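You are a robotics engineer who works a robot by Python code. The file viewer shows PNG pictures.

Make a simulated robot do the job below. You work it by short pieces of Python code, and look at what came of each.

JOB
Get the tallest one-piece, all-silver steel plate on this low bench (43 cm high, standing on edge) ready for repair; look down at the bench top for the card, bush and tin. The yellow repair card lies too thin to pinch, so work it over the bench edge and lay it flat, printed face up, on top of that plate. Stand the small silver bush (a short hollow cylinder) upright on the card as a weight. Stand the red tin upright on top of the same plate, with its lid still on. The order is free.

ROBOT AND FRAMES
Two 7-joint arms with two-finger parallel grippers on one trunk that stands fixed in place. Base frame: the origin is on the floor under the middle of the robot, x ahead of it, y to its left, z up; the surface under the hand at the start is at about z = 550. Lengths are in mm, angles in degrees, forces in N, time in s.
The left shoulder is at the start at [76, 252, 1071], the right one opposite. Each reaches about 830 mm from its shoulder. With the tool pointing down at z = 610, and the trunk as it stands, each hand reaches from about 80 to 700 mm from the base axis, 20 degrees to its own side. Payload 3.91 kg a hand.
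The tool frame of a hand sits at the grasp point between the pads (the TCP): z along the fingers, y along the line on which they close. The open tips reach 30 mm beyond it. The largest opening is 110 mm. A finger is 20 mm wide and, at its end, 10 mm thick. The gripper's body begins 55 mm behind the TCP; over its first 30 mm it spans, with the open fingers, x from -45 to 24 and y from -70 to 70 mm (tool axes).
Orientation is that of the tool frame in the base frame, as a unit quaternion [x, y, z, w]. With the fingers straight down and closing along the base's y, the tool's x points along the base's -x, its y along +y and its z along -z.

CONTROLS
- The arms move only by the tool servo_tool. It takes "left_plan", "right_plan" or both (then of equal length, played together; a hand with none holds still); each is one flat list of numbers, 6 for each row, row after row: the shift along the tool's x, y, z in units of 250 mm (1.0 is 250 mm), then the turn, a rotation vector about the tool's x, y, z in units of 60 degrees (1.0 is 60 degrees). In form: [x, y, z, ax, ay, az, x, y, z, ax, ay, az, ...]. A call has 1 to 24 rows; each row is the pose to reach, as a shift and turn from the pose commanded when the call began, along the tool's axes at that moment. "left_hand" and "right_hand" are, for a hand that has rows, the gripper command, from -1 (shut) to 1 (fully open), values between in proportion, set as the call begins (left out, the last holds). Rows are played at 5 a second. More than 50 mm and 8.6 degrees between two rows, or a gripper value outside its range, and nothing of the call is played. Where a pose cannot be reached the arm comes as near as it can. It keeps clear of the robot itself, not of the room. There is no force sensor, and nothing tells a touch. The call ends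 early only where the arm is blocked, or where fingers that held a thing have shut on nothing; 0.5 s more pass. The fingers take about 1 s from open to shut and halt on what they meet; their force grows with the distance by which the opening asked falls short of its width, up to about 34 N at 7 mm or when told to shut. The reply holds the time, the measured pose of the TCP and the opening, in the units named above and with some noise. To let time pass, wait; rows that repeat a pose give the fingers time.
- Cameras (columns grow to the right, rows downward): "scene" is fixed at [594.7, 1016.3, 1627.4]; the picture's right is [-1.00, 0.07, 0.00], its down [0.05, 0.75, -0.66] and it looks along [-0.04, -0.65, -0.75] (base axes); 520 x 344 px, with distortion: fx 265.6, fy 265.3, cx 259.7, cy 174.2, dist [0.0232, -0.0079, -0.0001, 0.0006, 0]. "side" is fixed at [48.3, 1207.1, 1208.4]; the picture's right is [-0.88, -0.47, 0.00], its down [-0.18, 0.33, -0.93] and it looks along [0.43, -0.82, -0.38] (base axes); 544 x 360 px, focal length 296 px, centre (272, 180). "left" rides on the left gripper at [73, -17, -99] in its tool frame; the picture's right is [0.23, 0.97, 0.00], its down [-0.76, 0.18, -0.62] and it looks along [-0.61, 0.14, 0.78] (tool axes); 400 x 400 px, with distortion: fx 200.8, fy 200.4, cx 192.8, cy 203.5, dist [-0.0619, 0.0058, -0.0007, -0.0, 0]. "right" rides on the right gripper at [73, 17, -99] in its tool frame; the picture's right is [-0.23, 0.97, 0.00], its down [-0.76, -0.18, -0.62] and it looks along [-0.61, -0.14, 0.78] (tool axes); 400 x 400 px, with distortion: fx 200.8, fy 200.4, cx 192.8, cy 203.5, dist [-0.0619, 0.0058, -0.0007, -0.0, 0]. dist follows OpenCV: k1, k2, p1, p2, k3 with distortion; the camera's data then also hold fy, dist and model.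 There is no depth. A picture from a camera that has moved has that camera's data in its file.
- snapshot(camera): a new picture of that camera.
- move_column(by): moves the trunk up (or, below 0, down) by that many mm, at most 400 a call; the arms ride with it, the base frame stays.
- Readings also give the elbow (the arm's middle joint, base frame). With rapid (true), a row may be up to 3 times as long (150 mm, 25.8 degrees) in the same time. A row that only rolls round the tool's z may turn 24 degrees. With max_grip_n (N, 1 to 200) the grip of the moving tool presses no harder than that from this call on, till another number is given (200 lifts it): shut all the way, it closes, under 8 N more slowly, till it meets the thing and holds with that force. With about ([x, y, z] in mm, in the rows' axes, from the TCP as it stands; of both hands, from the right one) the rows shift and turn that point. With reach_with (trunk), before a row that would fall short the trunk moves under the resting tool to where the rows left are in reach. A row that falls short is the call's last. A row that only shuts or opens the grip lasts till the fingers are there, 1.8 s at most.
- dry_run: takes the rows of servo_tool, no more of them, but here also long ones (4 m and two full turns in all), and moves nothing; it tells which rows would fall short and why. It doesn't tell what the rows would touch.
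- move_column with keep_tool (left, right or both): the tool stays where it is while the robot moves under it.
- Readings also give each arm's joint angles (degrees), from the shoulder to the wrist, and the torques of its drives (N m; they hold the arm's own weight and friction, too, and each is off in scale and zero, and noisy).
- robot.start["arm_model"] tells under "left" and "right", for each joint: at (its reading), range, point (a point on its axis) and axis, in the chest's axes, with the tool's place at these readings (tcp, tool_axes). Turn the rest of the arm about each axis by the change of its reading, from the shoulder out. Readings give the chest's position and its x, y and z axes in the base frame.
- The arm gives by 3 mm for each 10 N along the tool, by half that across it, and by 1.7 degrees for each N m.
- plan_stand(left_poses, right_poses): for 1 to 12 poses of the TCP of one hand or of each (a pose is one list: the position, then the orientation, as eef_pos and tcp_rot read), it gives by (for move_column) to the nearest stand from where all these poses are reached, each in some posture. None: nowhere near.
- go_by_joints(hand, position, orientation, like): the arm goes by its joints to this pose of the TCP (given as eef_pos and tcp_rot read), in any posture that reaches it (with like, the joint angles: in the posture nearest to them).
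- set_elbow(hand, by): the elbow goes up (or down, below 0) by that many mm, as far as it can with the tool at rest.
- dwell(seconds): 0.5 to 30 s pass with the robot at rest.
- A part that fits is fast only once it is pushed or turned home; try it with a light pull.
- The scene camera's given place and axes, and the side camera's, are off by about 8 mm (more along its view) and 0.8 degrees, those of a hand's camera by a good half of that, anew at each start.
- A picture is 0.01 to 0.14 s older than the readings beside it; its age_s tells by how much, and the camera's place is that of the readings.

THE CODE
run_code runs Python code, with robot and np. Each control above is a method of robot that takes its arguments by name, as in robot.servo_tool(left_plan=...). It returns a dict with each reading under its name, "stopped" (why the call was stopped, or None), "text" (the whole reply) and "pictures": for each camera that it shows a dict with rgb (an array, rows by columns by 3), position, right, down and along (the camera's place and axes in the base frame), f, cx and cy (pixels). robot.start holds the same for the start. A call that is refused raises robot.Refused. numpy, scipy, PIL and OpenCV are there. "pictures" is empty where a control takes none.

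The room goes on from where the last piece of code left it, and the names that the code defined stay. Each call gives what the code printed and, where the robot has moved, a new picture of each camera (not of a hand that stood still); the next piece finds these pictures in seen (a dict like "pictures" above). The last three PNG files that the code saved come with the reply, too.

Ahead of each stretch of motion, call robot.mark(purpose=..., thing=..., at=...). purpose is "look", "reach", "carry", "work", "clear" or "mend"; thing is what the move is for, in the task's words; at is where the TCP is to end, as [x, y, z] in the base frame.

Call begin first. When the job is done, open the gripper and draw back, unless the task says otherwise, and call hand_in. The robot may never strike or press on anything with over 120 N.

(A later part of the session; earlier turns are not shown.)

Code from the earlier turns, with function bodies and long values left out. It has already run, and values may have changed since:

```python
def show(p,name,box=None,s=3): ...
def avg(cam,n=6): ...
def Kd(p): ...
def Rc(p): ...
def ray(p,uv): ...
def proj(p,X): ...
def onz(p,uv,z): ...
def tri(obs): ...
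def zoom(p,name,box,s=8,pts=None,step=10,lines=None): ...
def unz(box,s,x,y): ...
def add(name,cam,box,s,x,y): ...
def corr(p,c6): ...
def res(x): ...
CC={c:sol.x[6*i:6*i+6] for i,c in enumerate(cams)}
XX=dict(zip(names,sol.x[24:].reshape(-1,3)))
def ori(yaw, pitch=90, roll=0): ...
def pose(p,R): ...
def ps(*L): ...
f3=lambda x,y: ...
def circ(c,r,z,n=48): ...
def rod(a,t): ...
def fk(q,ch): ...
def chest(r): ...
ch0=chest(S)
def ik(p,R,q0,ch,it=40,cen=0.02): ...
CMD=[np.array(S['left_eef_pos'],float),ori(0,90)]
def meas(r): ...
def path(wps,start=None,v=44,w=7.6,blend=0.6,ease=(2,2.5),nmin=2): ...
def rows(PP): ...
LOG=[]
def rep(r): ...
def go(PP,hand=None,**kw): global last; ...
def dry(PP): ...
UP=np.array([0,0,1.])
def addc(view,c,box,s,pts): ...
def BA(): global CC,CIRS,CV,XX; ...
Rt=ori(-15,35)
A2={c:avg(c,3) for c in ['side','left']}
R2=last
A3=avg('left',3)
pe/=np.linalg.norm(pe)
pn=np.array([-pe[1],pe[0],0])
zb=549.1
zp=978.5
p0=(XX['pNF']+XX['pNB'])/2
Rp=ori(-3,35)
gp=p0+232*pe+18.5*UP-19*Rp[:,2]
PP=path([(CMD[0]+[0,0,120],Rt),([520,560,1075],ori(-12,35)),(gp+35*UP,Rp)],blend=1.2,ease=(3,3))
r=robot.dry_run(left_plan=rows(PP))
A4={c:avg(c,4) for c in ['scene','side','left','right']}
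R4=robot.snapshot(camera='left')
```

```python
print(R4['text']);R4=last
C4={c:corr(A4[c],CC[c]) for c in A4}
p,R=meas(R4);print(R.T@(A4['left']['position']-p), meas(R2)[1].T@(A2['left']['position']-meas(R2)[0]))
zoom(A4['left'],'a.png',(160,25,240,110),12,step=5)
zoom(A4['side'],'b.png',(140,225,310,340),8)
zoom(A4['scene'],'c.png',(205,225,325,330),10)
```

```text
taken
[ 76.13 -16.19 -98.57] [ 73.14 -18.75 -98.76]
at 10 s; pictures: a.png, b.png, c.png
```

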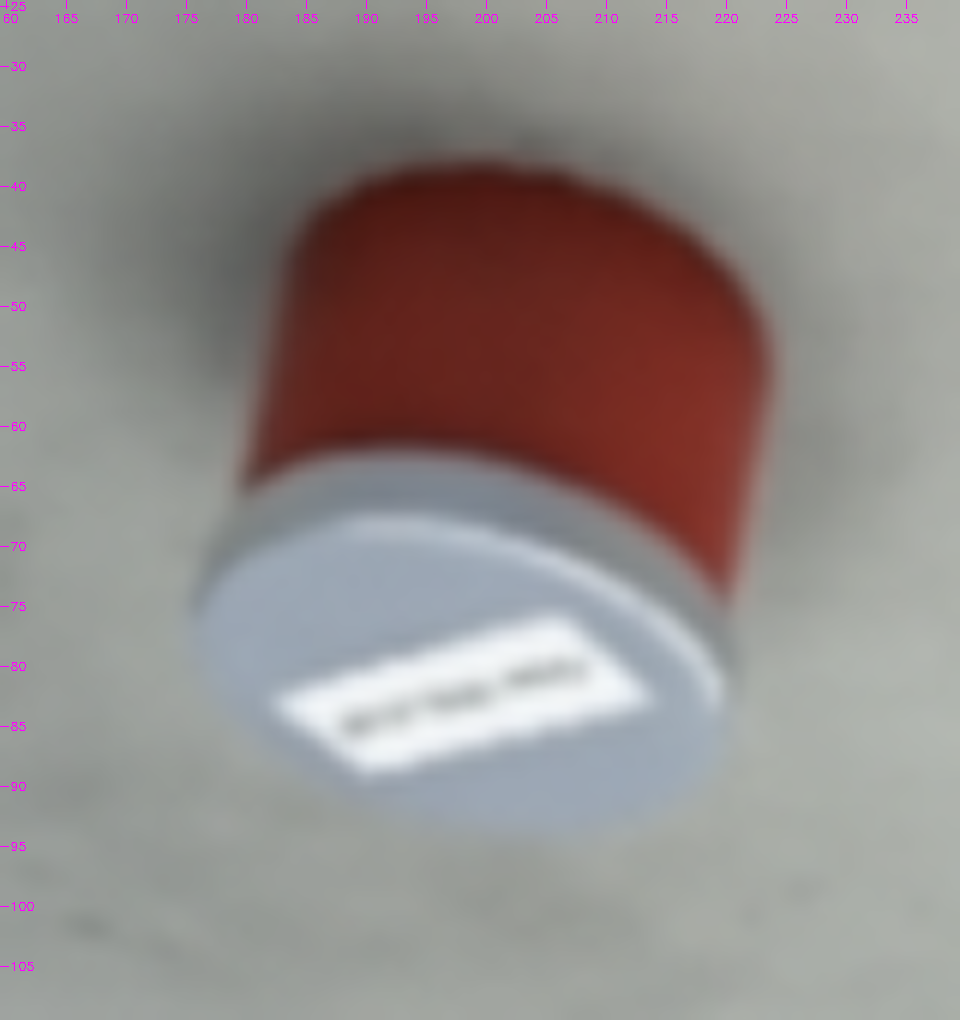

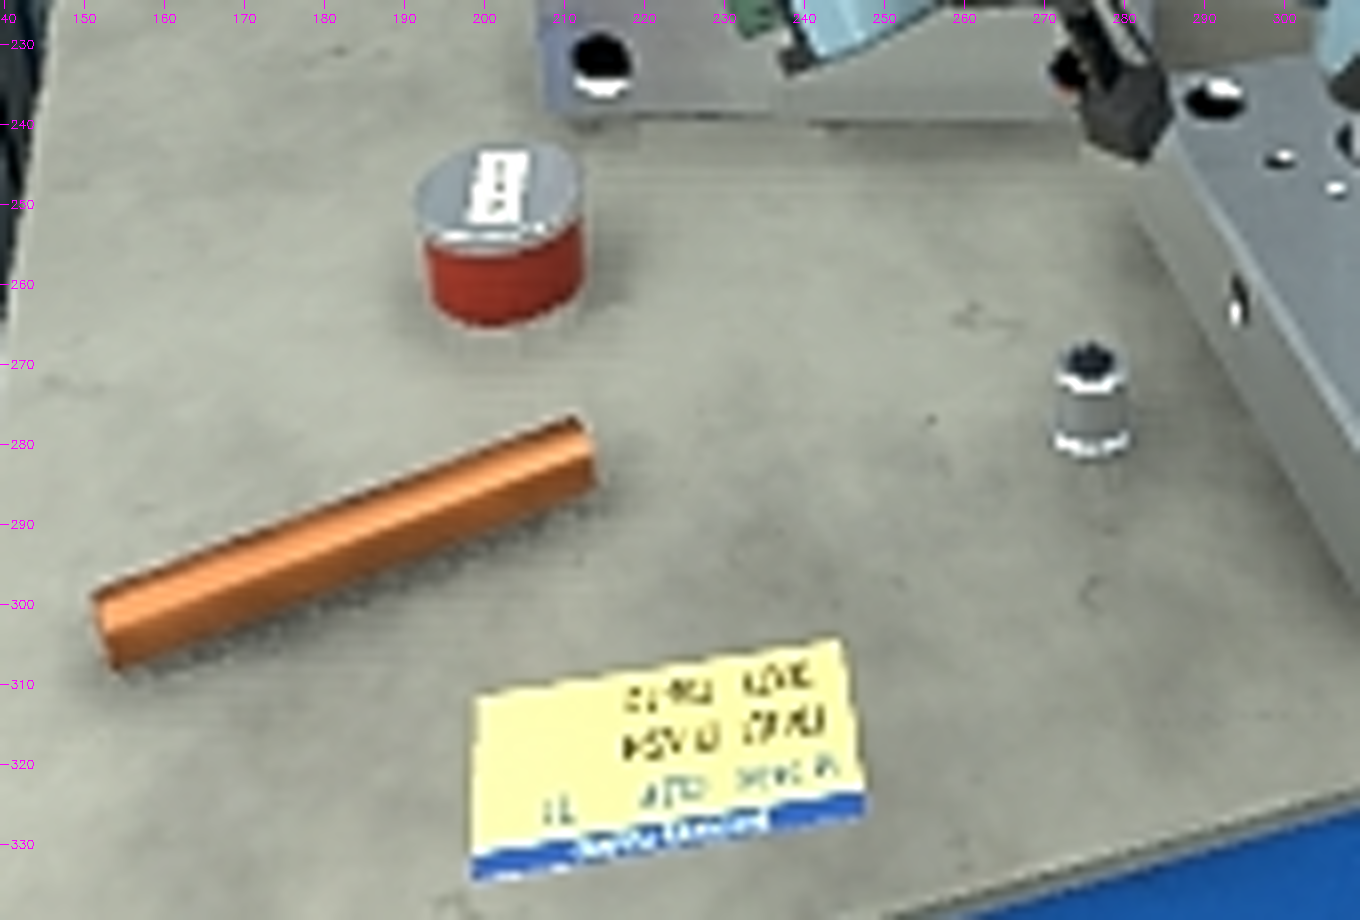

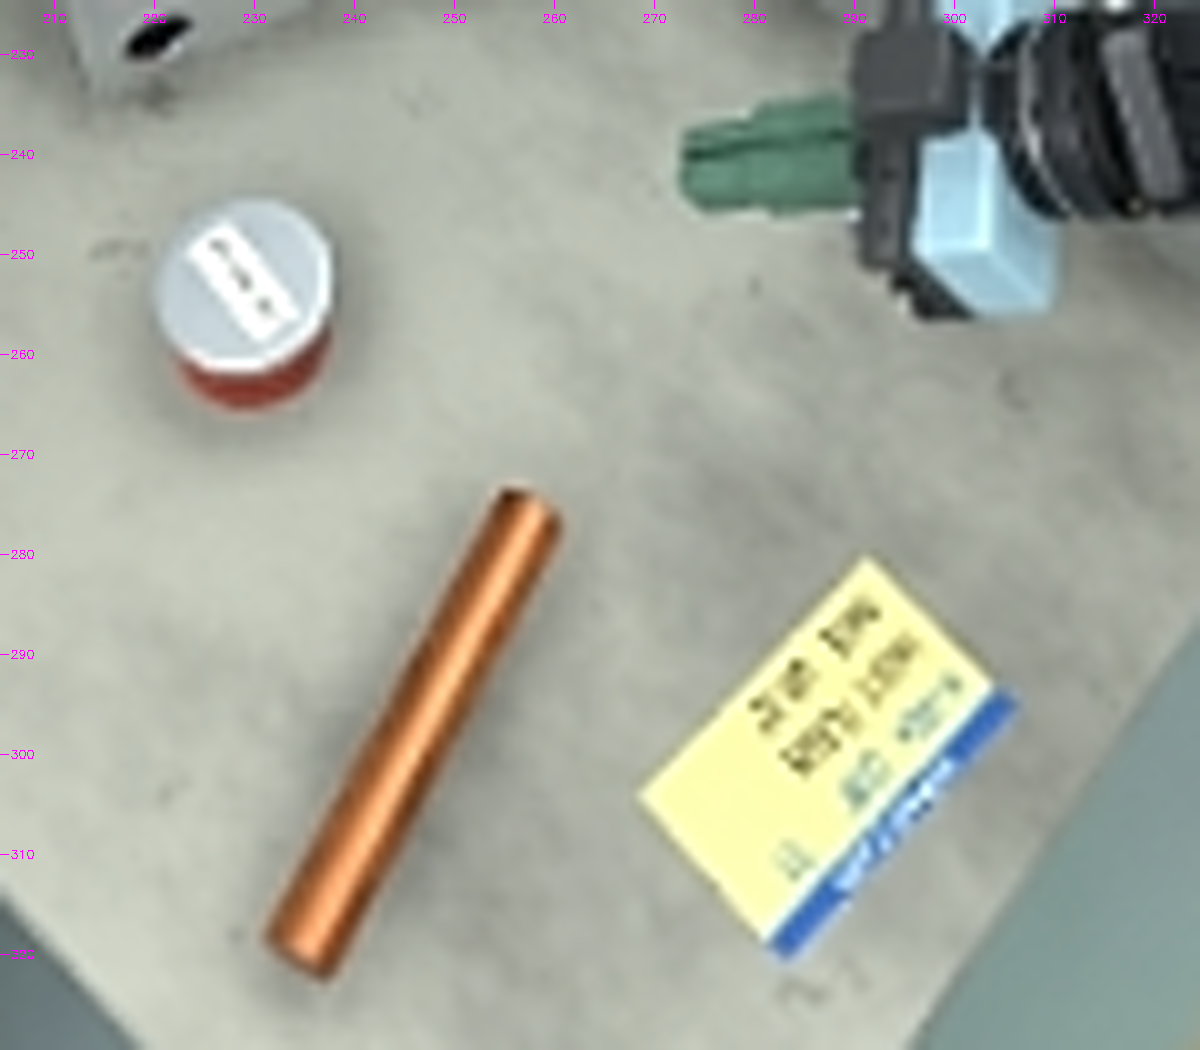

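```python
t2,e=tri([(C4['left'],unz((160,25),12,463,695)),(C4['side'],unz((140,225),8,498,189)),(C4['scene'],unz((205,225),10,244,283))]);print(t2,e)
L=[circ(t2,33.6,zb),circ(t2,36.5,zb+38.7),circ(t2,36.3,zb+47.2)]
zoom(C4['left'],'a.png',(160,25,240,110),12,step=5,lines=[proj(C4['left'],l) for l in L])
zoom(C4['side'],'b.png',(180,232,225,272),20,step=5,lines=[proj(C4['side'],l) for l in L])
zoom(A4['left'],'c.png',(140,140,270,260),8)
Rt=ori(10,55);gt=np.array([t2[0],t2[1],zb+40]);print((gt-p0)@pn)
Rp=ori(10,55);gp=p0+232*pe+40*UP
print(ps((gt,Rt),(gp,Rp),(gp+60*UP,Rp)))
hi=gt+195*UP-[25,4,0]
PP=path([(hi,Rt)]);dry(PP)
q=np.array(last['left_joint angles'])
for p,R in PP: q,e1,e2,pt=ik(p,R,q,ch0,15)
print(q,pt[3])
chx=(ch0[0]-130*UP,ch0[1])
for p,R in path([(gt,Rt),(gt+490*UP-[40,0,0],Rt),(gp+40*UP,Rp),(gp,Rp)],start=(hi-130*UP,Rt)):
    q,e1,e2,pt=ik(p,R,q,chx,15);print(p.round(),q.round(),round(e1,1),pt[3].round())
```

```text
[672.29 555.11 595.98] [0.4, 0.1, 0.4]
188.26114275300446
by: -100.0
every row is in reach
[ 66.38  41.98  -7.68  70.56  38.61 -70.03   2.4 ] [242.59 472.65 882.35]
[653. 552. 640.] [ 67.  41.  -9.  68.  38. -68.   1.] 0.0 [247. 468. 751.]
[664. 554. 614.] [ 69.  39. -10.  60.  38. -63.  -1.] 0.0 [258. 458. 750.]
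[668. 555. 647.] [ 71.  40. -10.  63.  38. -67.  -0.] 0.0 [263. 464. 761.]
[664. 555. 691.] [ 73.  42. -10.  67.  39. -73.   2.] 0.0 [263. 473. 774.]
[660. 555. 735.] [ 76.  44. -10.  71.  40. -78.   3.] 0.0 [267. 481. 789.]
[657. 555. 779.] [ 80.  46. -11.  72.  41. -84.   4.] 0.0 [273. 487. 807.]
[653. 555. 822.] [ 85.  47. -12.  73.  42. -88.   4.] 0.0 [281. 491. 827.]
[650. 555. 866.] [ 91.  47. -14.  73.  43. -93.   4.] 0.0 [290. 493. 850.]
[646. 555. 910.] [ 98.  47. -16.  71.  43. -97.   4.] 0.0 [299. 493. 876.]
[643. 555. 954.] [ 106.   47.  -18.   68.   43. -101.    3.] 0.0 [309. 490. 905.]
[639. 555. 998.] [ 114.   46.  -21.   63.   42. -104.    1.] 0.0 [318. 484. 937.]
[ 636.  554. 1041.] [ 123.   44.  -24.   57.   40. -106.   -1.] 0.0 [325. 474. 974.]
[ 642.  532. 1074.] [ 129.   40.  -27.   52.   39. -107.   -0.] 0.0 [ 334.  456. 1001.]
[ 657.  491. 1072.] [ 128.   37.  -28.   55.   38. -108.    4.] 0.0 [347. 441. 998.]
[ 673.  450. 1068.] [ 127.   33.  -30.   56.   38. -107.    9.] 0.0 [359. 423. 995.]
[ 689.  410. 1063.] [ 127.   29.  -32.   56.   37. -107.   13.] 0.0 [370. 402. 995.]
[ 703.  377. 1052.] [ 126.   26.  -33.   56.   37. -105.   16.] 0.0 [378. 386. 990.]
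[ 707.  365. 1031.] [ 123.   27.  -33.   59.   37. -105.   18.] 0.0 [380. 387. 973.]
[ 708.  363. 1018.] [ 121.   27.  -34.   61.   38. -104.   20.] 0.0 [379. 391. 964.]
at 10 s; pictures: scene, side, a.png, b.png, c.png
```

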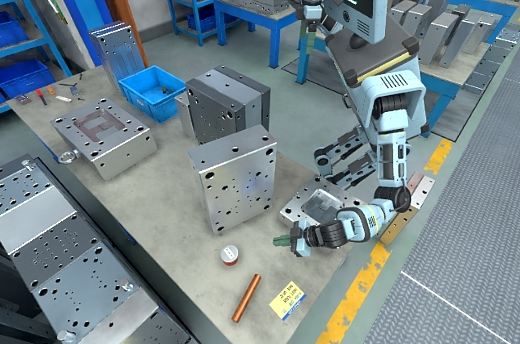

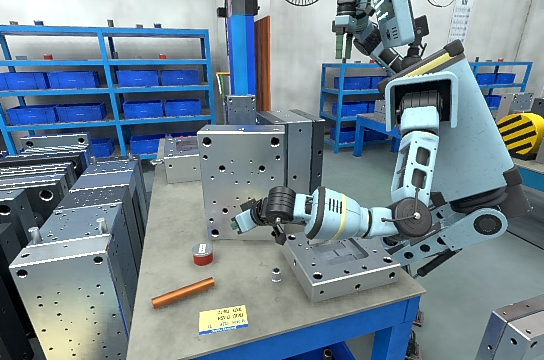

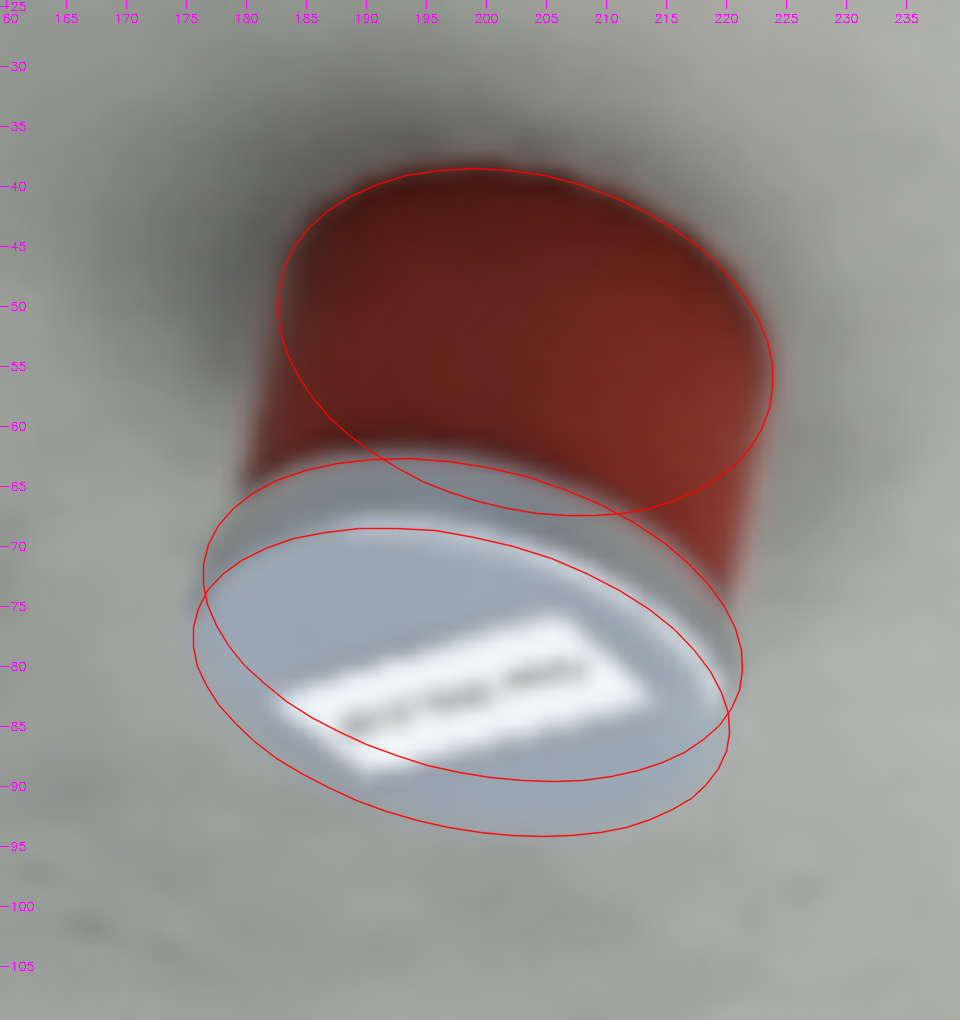

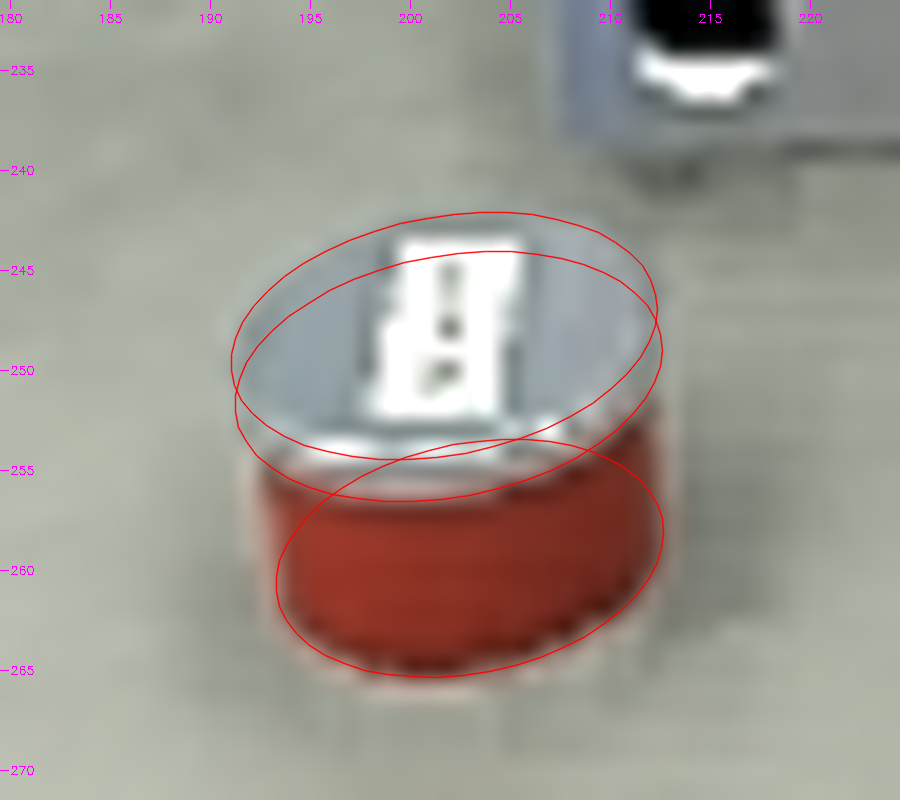

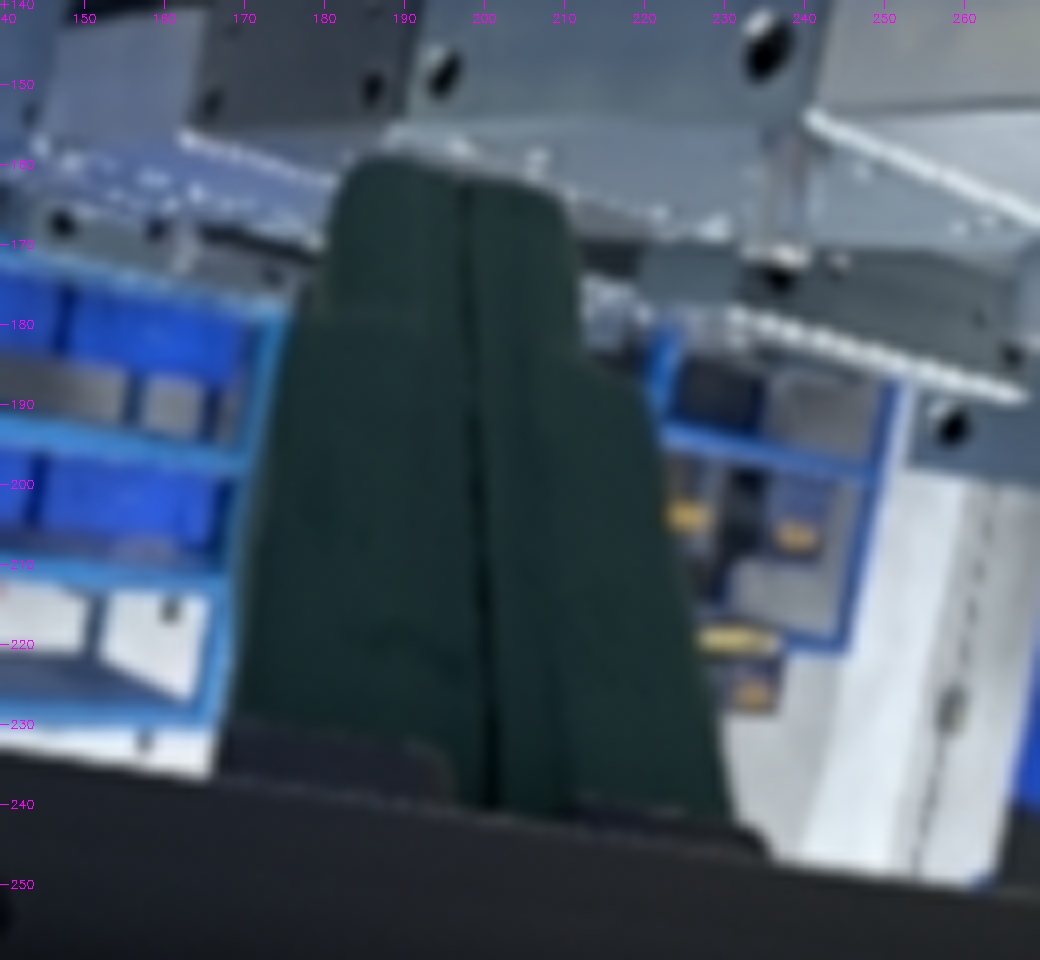

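```python
def col(by,**kw):
    global last,ch
    r=robot.move_column(by=by,**kw);last=r;LOG.append(r)
    if kw.get('keep_tool') not in('left','both'): CMD[0]=CMD[0]+by*UP
    rep(r);ch=chest(r);print(r['chest axes'],r['right_eef_pos'],r['right_elbow'],r['trunk travel left (down, up)'])
    if r['stopped']: print(r['text'])
robot.mark(purpose='mend',thing='red tin',at=gt.tolist())
go(PP,110)
CMD[0],CMD[1]=meas(last)
col(-125)
A5={c:avg(c,3) for c in ['left','right']};R5=last
C5={c:corr(A5[c],CC[c]) for c in A5}
zoom(C5['left'],'a.png',(0,0,400,270),4,step=20,lines=[proj(C5['left'],l) for l in L])
```

```text
t 12.2 stop None pos [646.9 551.9 784.4] err [-0.39  0.79  0.3 ] rot err [-0.   -0.16 -0.02] open 109.7
  q [66.0, 40.4, -4.7, 70.5, 36.8, -70.9, 0.7] elbow [244.7, 464.6, 876.5] tq [15.1, 9.58, 5.48, 5.45, 0.06, 0.66, -0.03] chest [59.1, -0.4, 1081.1]
t 14.3 stop None pos [647.4 550.6 660.7] err [ 0.5 -1.3  1.3] rot err [ 0.01 -0.14  0.01] open 109.7
  q [67.0, 41.6, -1.4, 76.8, 37.5, -72.2, 2.1] elbow [243.7, 473.6, 743.6] tq [13.98, 9.37, 5.25, 4.88, -0.03, 0.71, -0.06] chest [83.7, -0.8, 962.6]
[[0.7833, 0.0001, -0.6216], [0.0, 1.0, 0.0001], [0.6216, -0.0001, 0.7833]] [377.1, 70.0, 1099.0] [367.1, -201.6, 1142.7] [-209.0, 306.0]
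at 14 s; pictures: scene, right, left, side, a.png
```

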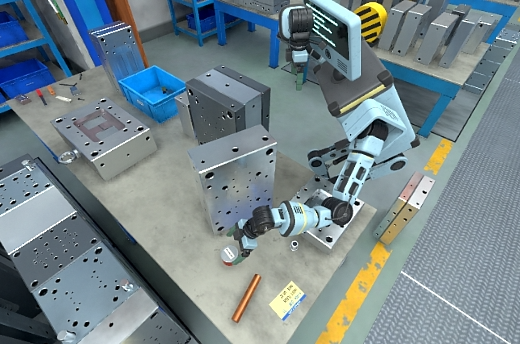

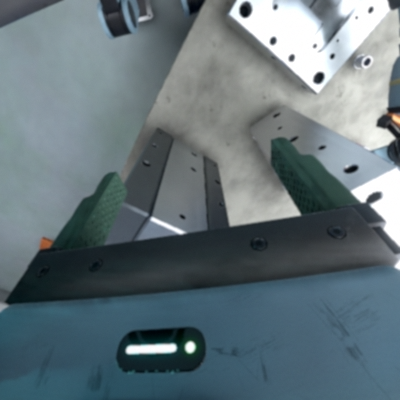

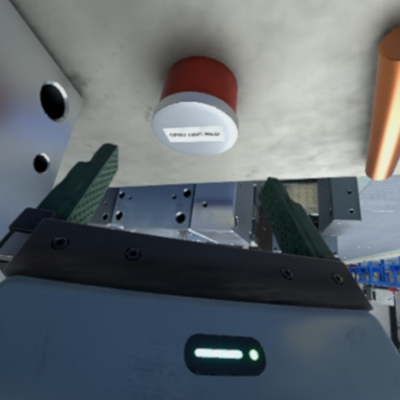

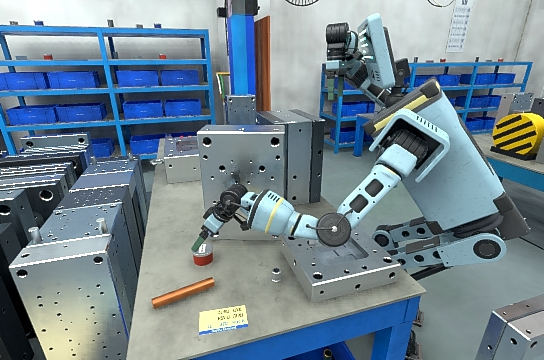

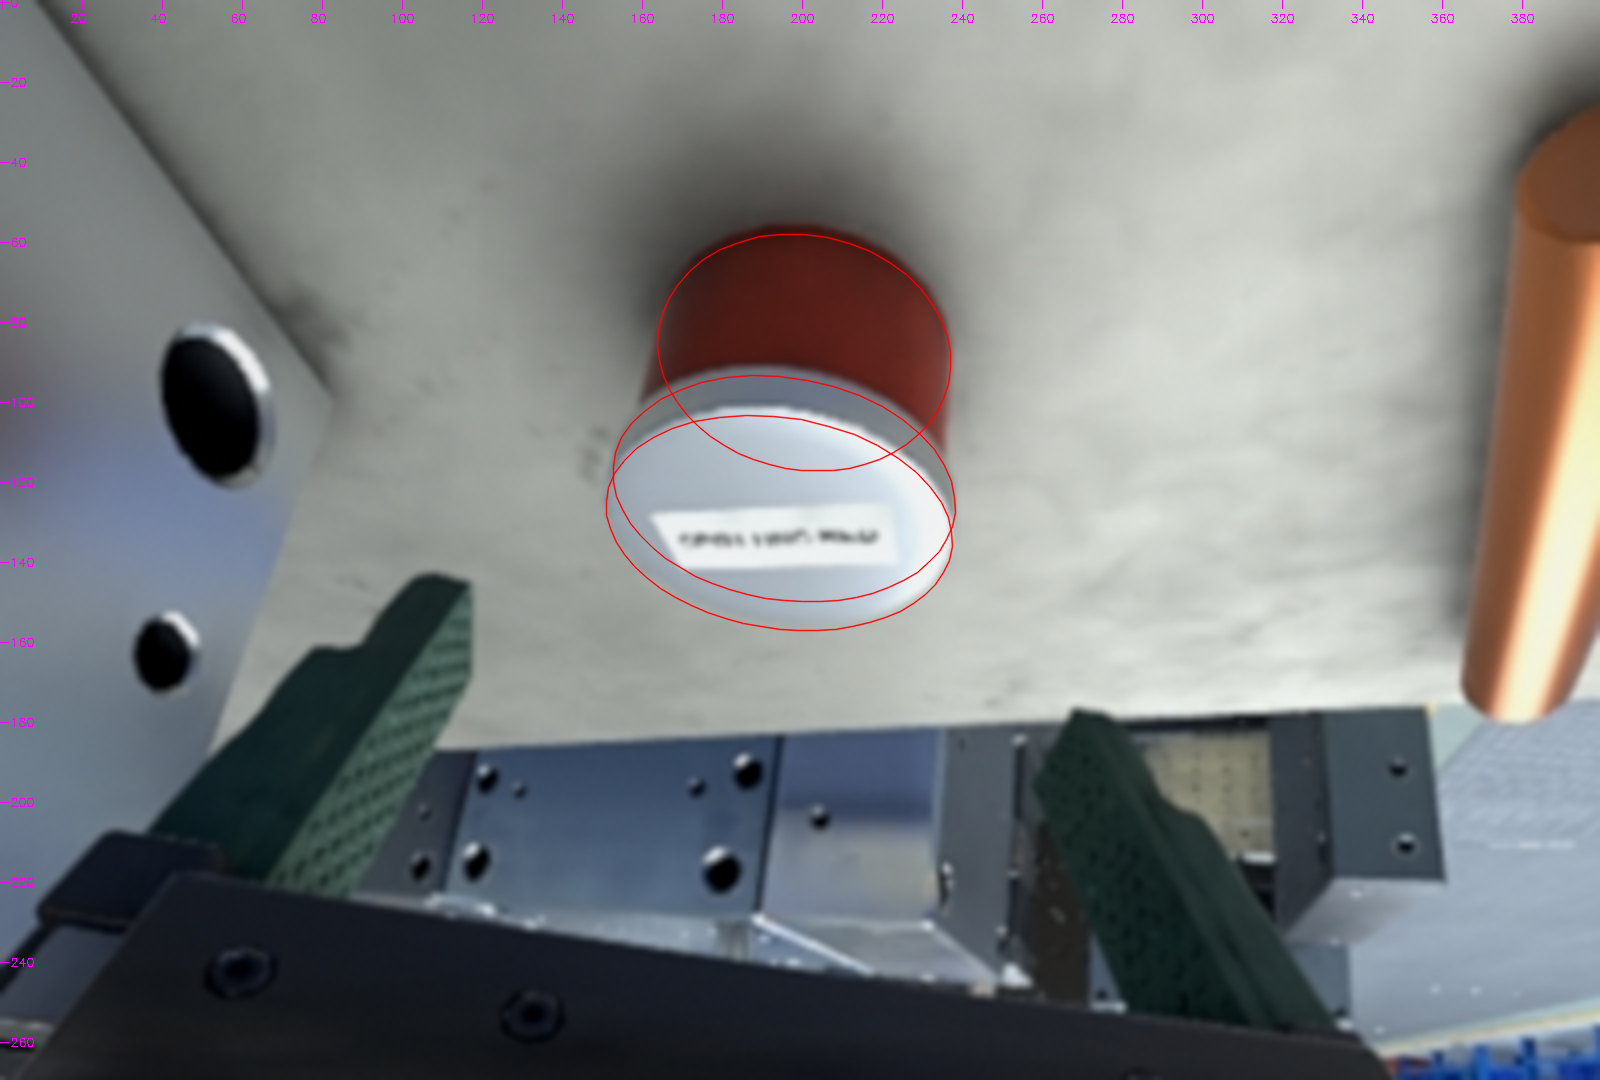

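```python
CMD[0],CMD[1]=meas(last)
gt=np.array([670.3,554.8,zb+40])
robot.mark(purpose='mend',thing='red tin',at=gt.tolist())
go(path([(gt,Rt)],v=28,ease=(1,3)))
go([tuple(CMD)],0,max_grip_n=20)
R6=last;A6=avg('left',3)
robot.mark(purpose='carry',thing='red tin',at=gp.tolist())
go([(gt+2.5*UP,Rt),(gt+6*UP,Rt)])
R7=last;A7=avg('left',3)
zoom(A6,'a.png',(100,110,300,270),6)
zoom(A7,'b.png',(100,110,300,270),6)
```

```text
t 15.7 stop None pos [670.6 554.9 587.2] err [ 0.3  0.1 -1.9] rot err [-0.08  0.31  0.09] open 109.7
  q [70.7, 36.6, -4.7, 60.7, 35.7, -60.8, -4.2] elbow [270.4, 450.1, 738.3] tq [15.57, 8.85, 4.33, 5.53, -0.02, 0.6, 0.03] chest [84.1, -0.6, 962.5]
t 17.3 stop None pos [670.1 554.6 587.1] err [-0.2 -0.2 -2. ] rot err [0.09 0.07 0.02] open 74.1
  q [70.5, 36.7, -4.7, 60.9, 35.8, -60.7, -4.1] elbow [267.5, 450.5, 736.7] tq [16.23, 8.71, 4.36, 5.25, -0.05, 0.82, -0.06] chest [84.0, -0.7, 962.5]
t 18.1 stop None pos [669.  556.6 593. ] err [-1.3  1.8 -2.1] rot err [-0.    0.2  -0.13] open 74.1
  q [70.7, 36.9, -4.6, 61.5, 35.8, -61.5, -3.9] elbow [266.7, 451.0, 741.9] tq [16.93, 9.79, 5.26, 5.81, 0.15, 0.85, -0.03] chest [84.2, -0.6, 962.5]
at 18 s; pictures: scene, left, side, a.png, b.png
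```

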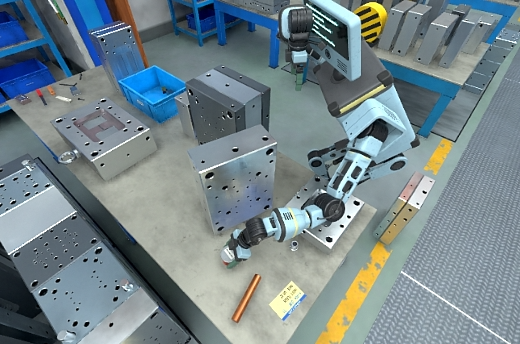

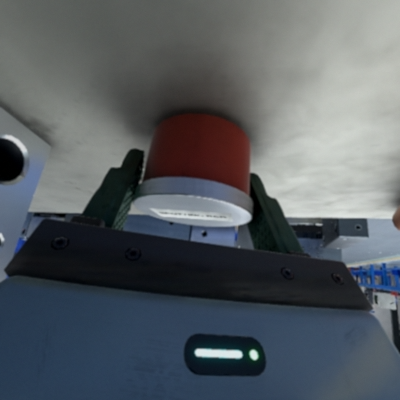

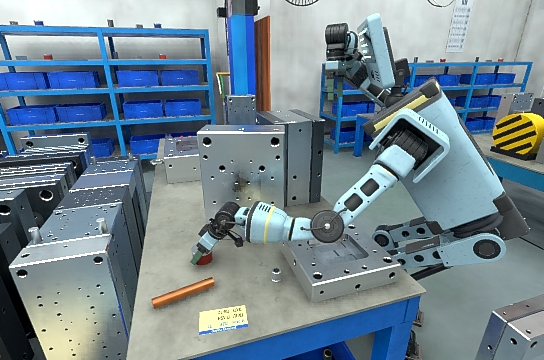

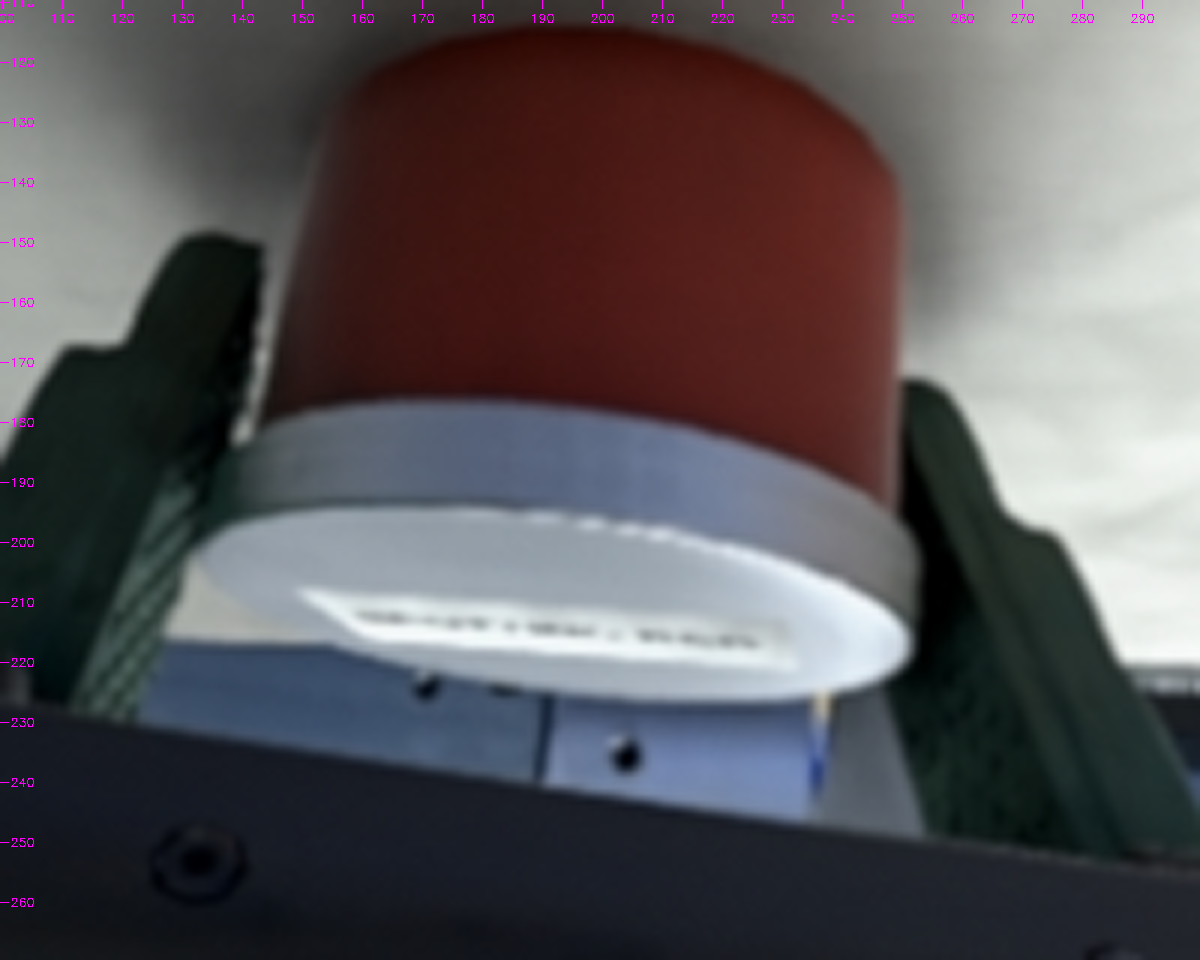

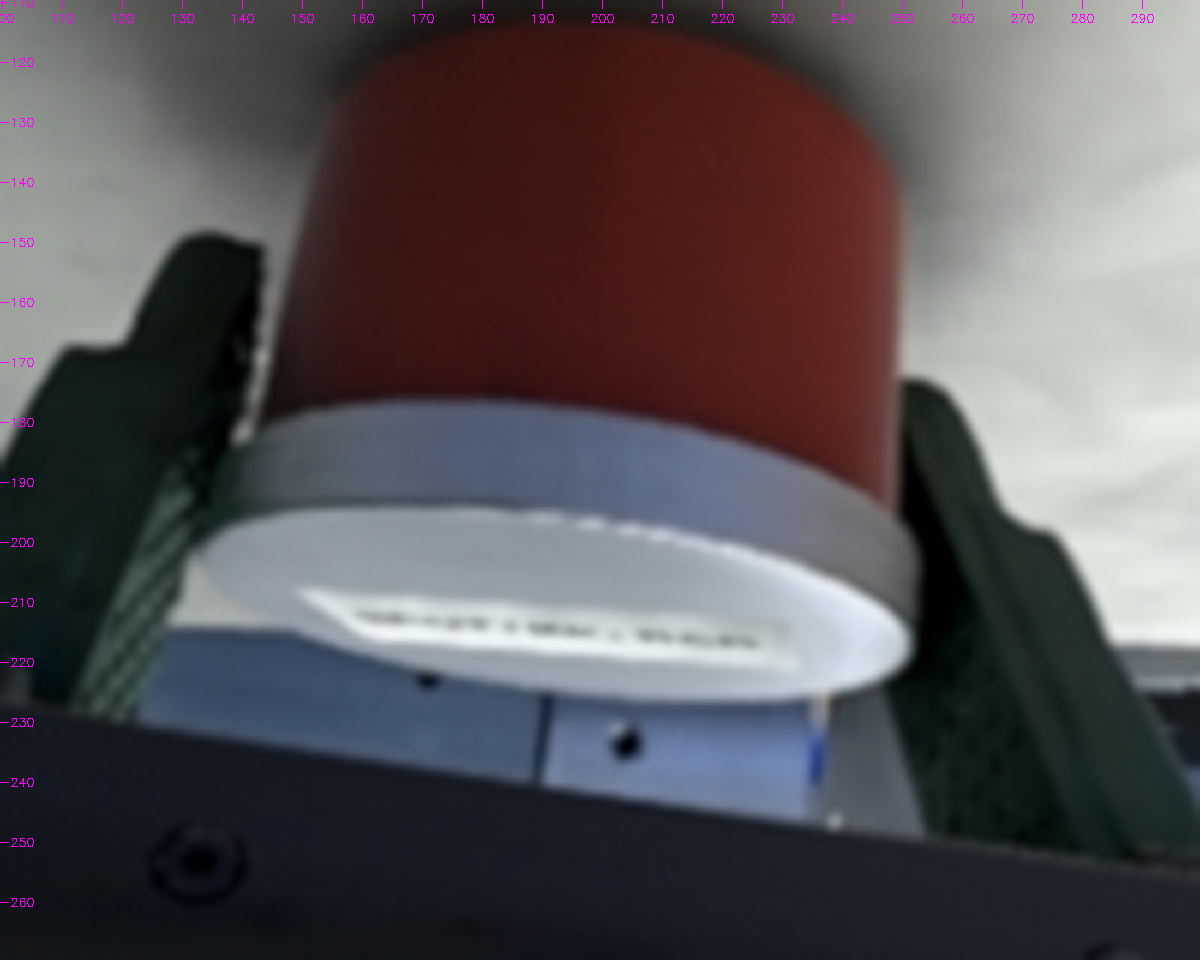

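```python
for A in (A6,A7):
    im=A['rgb'];print(((im[108:122,192:202,0]-im[108:122,192:202,1]).mean(1)).round())
def boxd(X,c,ax,h):
    a=np.array([ax[0],ax[1],0.]);a/=np.linalg.norm(a);Rb=np.array([a,[-a[1],a[0],0],[0,0,1]])
    d=np.abs((np.atleast_2d(X)-c)@Rb.T)-h;return (np.linalg.norm(np.maximum(d,0),axis=1)+np.minimum(d.max(1),0))
BOX={'plate':(p0+148*pe-215*UP,pe,np.array([150,61,215])),'flat':(np.array([249,375,584]),[1,1],np.array([150,133,35])),
'bench':(np.array([-35,361,450])+421*np.array([.707,.707,0])+1000*np.array([.707,-.707,0]),[1,1],np.array([421,1000,99])),'mould':(np.array([651,-105,750]),[.69,.72],np.array([119,165,201]))}
def sim(PP,q=None,c=None,every=1):
    q=np.array(last['left_joint angles']) if q is None else q;c=c or ch
    for i,(p,R) in enumerate(PP):
        q,e1,e2,pt=ik(p,R,q,c,15)
        u=np.linspace(0,1,12);X=pt[3]+u[:,None]*(pt[5]-pt[3]);rad=np.interp(u,[0,.25,.6,.75,1],[60,55,72,72,55])
        H=p+np.array([[x,y,z] for x in(-24,24) for y in(-70,0,70) for z in(-55,-100)]+[[-45,y,z] for y in(-30,30) for z in(-55,-100)]+[[x,y,z] for x,z in[(87,-95),(100,-128),(62,-95)] for y in(-38,2)])@R.T
        if i%every==0 or i==len(PP)-1: print(p.round(),q.round(),round(e1,1),pt[3].round(),{k:(int((boxd(X,*b)-rad).min()),int(boxd(H,*b).min())) for k,b in BOX.items() if k!='mould'})
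    return q
Rp=ori(-8,55);gp=p0+230*pe+40*UP
PP=path([(gt+130*UP,Rt),(gt+495*UP-[35,0,0],ori(3,55)),(gp+25*UP,Rp)],blend=1.3,ease=(4,3),v=38);print(len(PP));dry(PP)
sim(PP+[(gp,Rp)])
```

```text
[ 6.  5.  5.  5.  7. 13. 23. 33. 38. 40. 40. 41. 42. 42.]
[ 4.  4.  4.  5.  9. 18. 29. 36. 38. 40. 40. 41. 41. 42.]
21
every row is in reach
[670. 555. 603.] [ 71.  37.  -5.  63.  36. -63.  -3.] 0.0 [266. 452. 742.] {'plate': (98, 63), 'flat': (62, 129), 'bench': (131, 81)}
[670. 555. 618.] [ 71.  38.  -5.  65.  36. -65.  -2.] 0.0 [266. 456. 745.] {'plate': (99, 63), 'flat': (66, 134), 'bench': (136, 96)}
[670. 555. 640.] [ 72.  40.  -5.  68.  37. -68.  -1.] 0.0 [267. 461. 751.] {'plate': (100, 63), 'flat': (72, 143), 'bench': (142, 119)}
[670. 555. 671.] [ 73.  41.  -5.  70.  37. -72.   0.] 0.0 [269. 468. 760.] {'plate': (101, 63), 'flat': (81, 160), 'bench': (151, 149)}
[669. 555. 708.] [ 76.  43.  -5.  73.  39. -76.   1.] 0.0 [273. 475. 773.] {'plate': (102, 64), 'flat': (94, 185), 'bench': (164, 187)}
[667. 555. 746.] [ 79.  44.  -6.  75.  40. -81.   2.] 0.0 [278. 482. 787.] {'plate': (104, 65), 'flat': (108, 214), 'bench': (178, 224)}
[664. 555. 783.] [ 83.  46.  -6.  77.  41. -85.   2.] 0.0 [284. 488. 803.] {'plate': (106, 66), 'flat': (124, 241), 'bench': (194, 262)}
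[660. 555. 821.] [ 87.  47.  -7.  77.  43. -89.   2.] 0.0 [290. 493. 821.] {'plate': (109, 68), 'flat': (142, 271), 'bench': (212, 299)}
[657. 555. 859.] [ 92.  48.  -9.  77.  44. -93.   2.] 0.0 [297. 497. 841.] {'plate': (112, 70), 'flat': (161, 303), 'bench': (231, 337)}
[653. 555. 896.] [ 98.  49. -11.  76.  46. -97.   1.] 0.0 [305. 499. 862.] {'plate': (117, 72), 'flat': (183, 335), 'bench': (253, 375)}
[650. 555. 934.] [ 104.   49.  -13.   74.   46. -100.    0.] 0.0 [314. 499. 886.] {'plate': (124, 75), 'flat': (206, 369), 'bench': (276, 412)}
[646. 555. 971.] [ 111.   49.  -16.   71.   47. -103.   -1.] 0.0 [322. 497. 911.] {'plate': (134, 92), 'flat': (232, 404), 'bench': (302, 450)}
[ 643.  553. 1009.] [ 119.   48.  -19.   67.   46. -106.   -3.] 0.0 [330. 493. 939.] {'plate': (143, 110), 'flat': (260, 438), 'bench': (330, 487)}
[ 642.  547. 1046.] [ 126.   46.  -22.   62.   46. -108.   -5.] 0.0 [338. 484. 969.] {'plate': (147, 131), 'flat': (289, 472), 'bench': (359, 524)}
[ 649.  520. 1068.] [ 130.   43.  -24.   61.   46. -110.   -4.] 0.0 [349. 471. 986.] {'plate': (132, 136), 'flat': (307, 491), 'bench': (377, 547)}
[ 661.  484. 1068.] [ 130.   41.  -25.   62.   47. -110.   -2.] 0.0 [359. 459. 985.] {'plate': (115, 123), 'flat': (305, 488), 'bench': (375, 546)}
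[ 674.  449. 1062.] [ 129.   38.  -26.   64.   48. -109.    1.] 0.0 [369. 447. 980.] {'plate': (96, 114), 'flat': (300, 481), 'bench': (370, 540)}
[ 687.  415. 1054.] [ 128.   36.  -28.   65.   49. -108.    3.] 0.0 [378. 434. 975.] {'plate': (76, 106), 'flat': (296, 476), 'bench': (366, 533)}
[ 696.  389. 1049.] [ 128.   34.  -29.   65.   49. -107.    4.] 0.0 [385. 424. 974.] {'plate': (61, 98), 'flat': (294, 473), 'bench': (364, 527)}
[ 703.  371. 1045.] [ 128.   32.  -31.   65.   50. -106.    5.] 0.0 [389. 417. 973.] {'plate': (52, 94), 'flat': (294, 472), 'bench': (364, 524)}
[ 706.  363. 1044.] [ 128.   32.  -32.   65.   50. -106.    6.] 0.0 [390. 414. 974.] {'plate': (48, 92), 'flat': (294, 471), 'bench': (364, 522)}
[ 706.  363. 1018.] [ 124.   34.  -32.   69.   52. -104.    7.] 0.0 [386. 423. 954.] {'plate': (38, 67), 'flat': (275, 447), 'bench': (345, 497)}
at 18 s; pictures: scene, side
```

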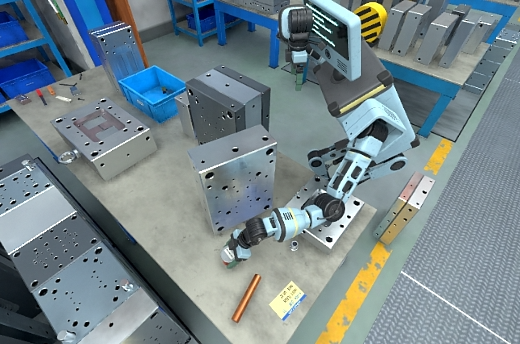

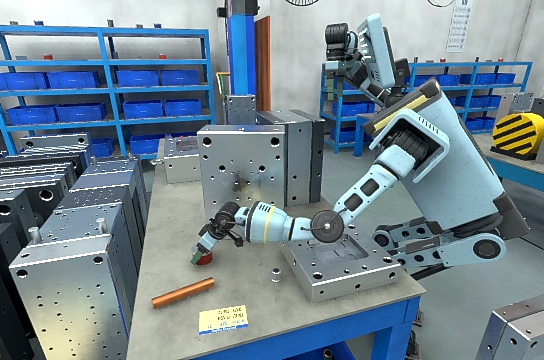

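```python
def edge(A):
    im=A['rgb'];c=(im[104:124,192:202,0]-im[104:124,192:202,1]).mean(1);h=(c[:4].mean()+c[-3:].mean())/2
    i=np.argmax(c>h);return 104+i-1+(h-c[i-1])/(c[i]-c[i-1])
r=robot.dwell(seconds=1.0);print(r['clock'])
A8=avg('left',3);print([edge(A) for A in (A6,A7,A8)])
```

```text
19.1
[np.float64(114.04682274247492), np.float64(113.4806263269639), np.float64(113.40015015015015)]
at 19 s; pictures: scene, side
```

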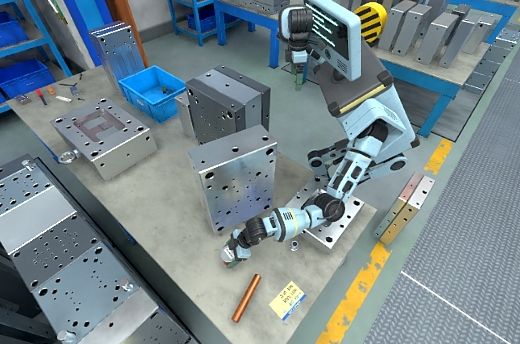

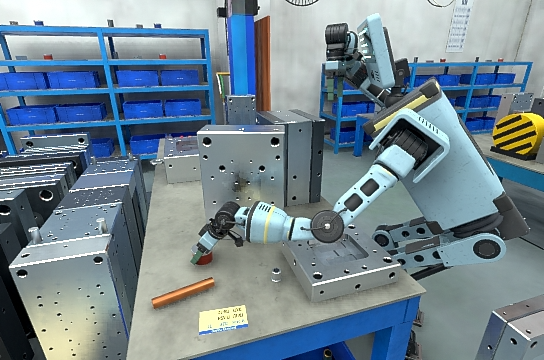

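```python
robot.mark(purpose='carry',thing='red tin',at=gp.tolist())
go(PP)
A9={c:avg(c,3) for c in ['scene','side','left']};R9=last
C9={c:corr(A9[c],CC[c]) for c in A9}
print(edge(A9['left']))
top=[XX[n] for n in ['pNF','pNB','pFB','pFF','pNF']]
zoom(C9['left'],'a.png',(0,0,400,270),4,step=20,lines=[proj(C9['left'],circ(gp,35,zp)),proj(C9['left'],np.linspace(top[2],top[3],10))],pts=proj(C9['left'],[XX['th2'],XX['th3']]))
zoom(A9['side'],'b.png',(180,50,340,180),7)
```

```text
t 23.8 stop None pos [ 706.4  363.8 1041.6] err [ 0.53  1.21 -1.9 ] rot err [-0.04  0.35 -0.2 ] open 74.1
  q [124.9, 25.8, -19.1, 64.6, 38.0, -110.5, -0.1] elbow [405.5, 387.6, 958.0] tq [21.74, 0.27, 3.78, 3.74, 0.13, 0.8, -0.06] chest [84.2, -0.7, 962.5]
113.62308743169399
at 24 s; pictures: scene, left, side, a.png, b.png
```

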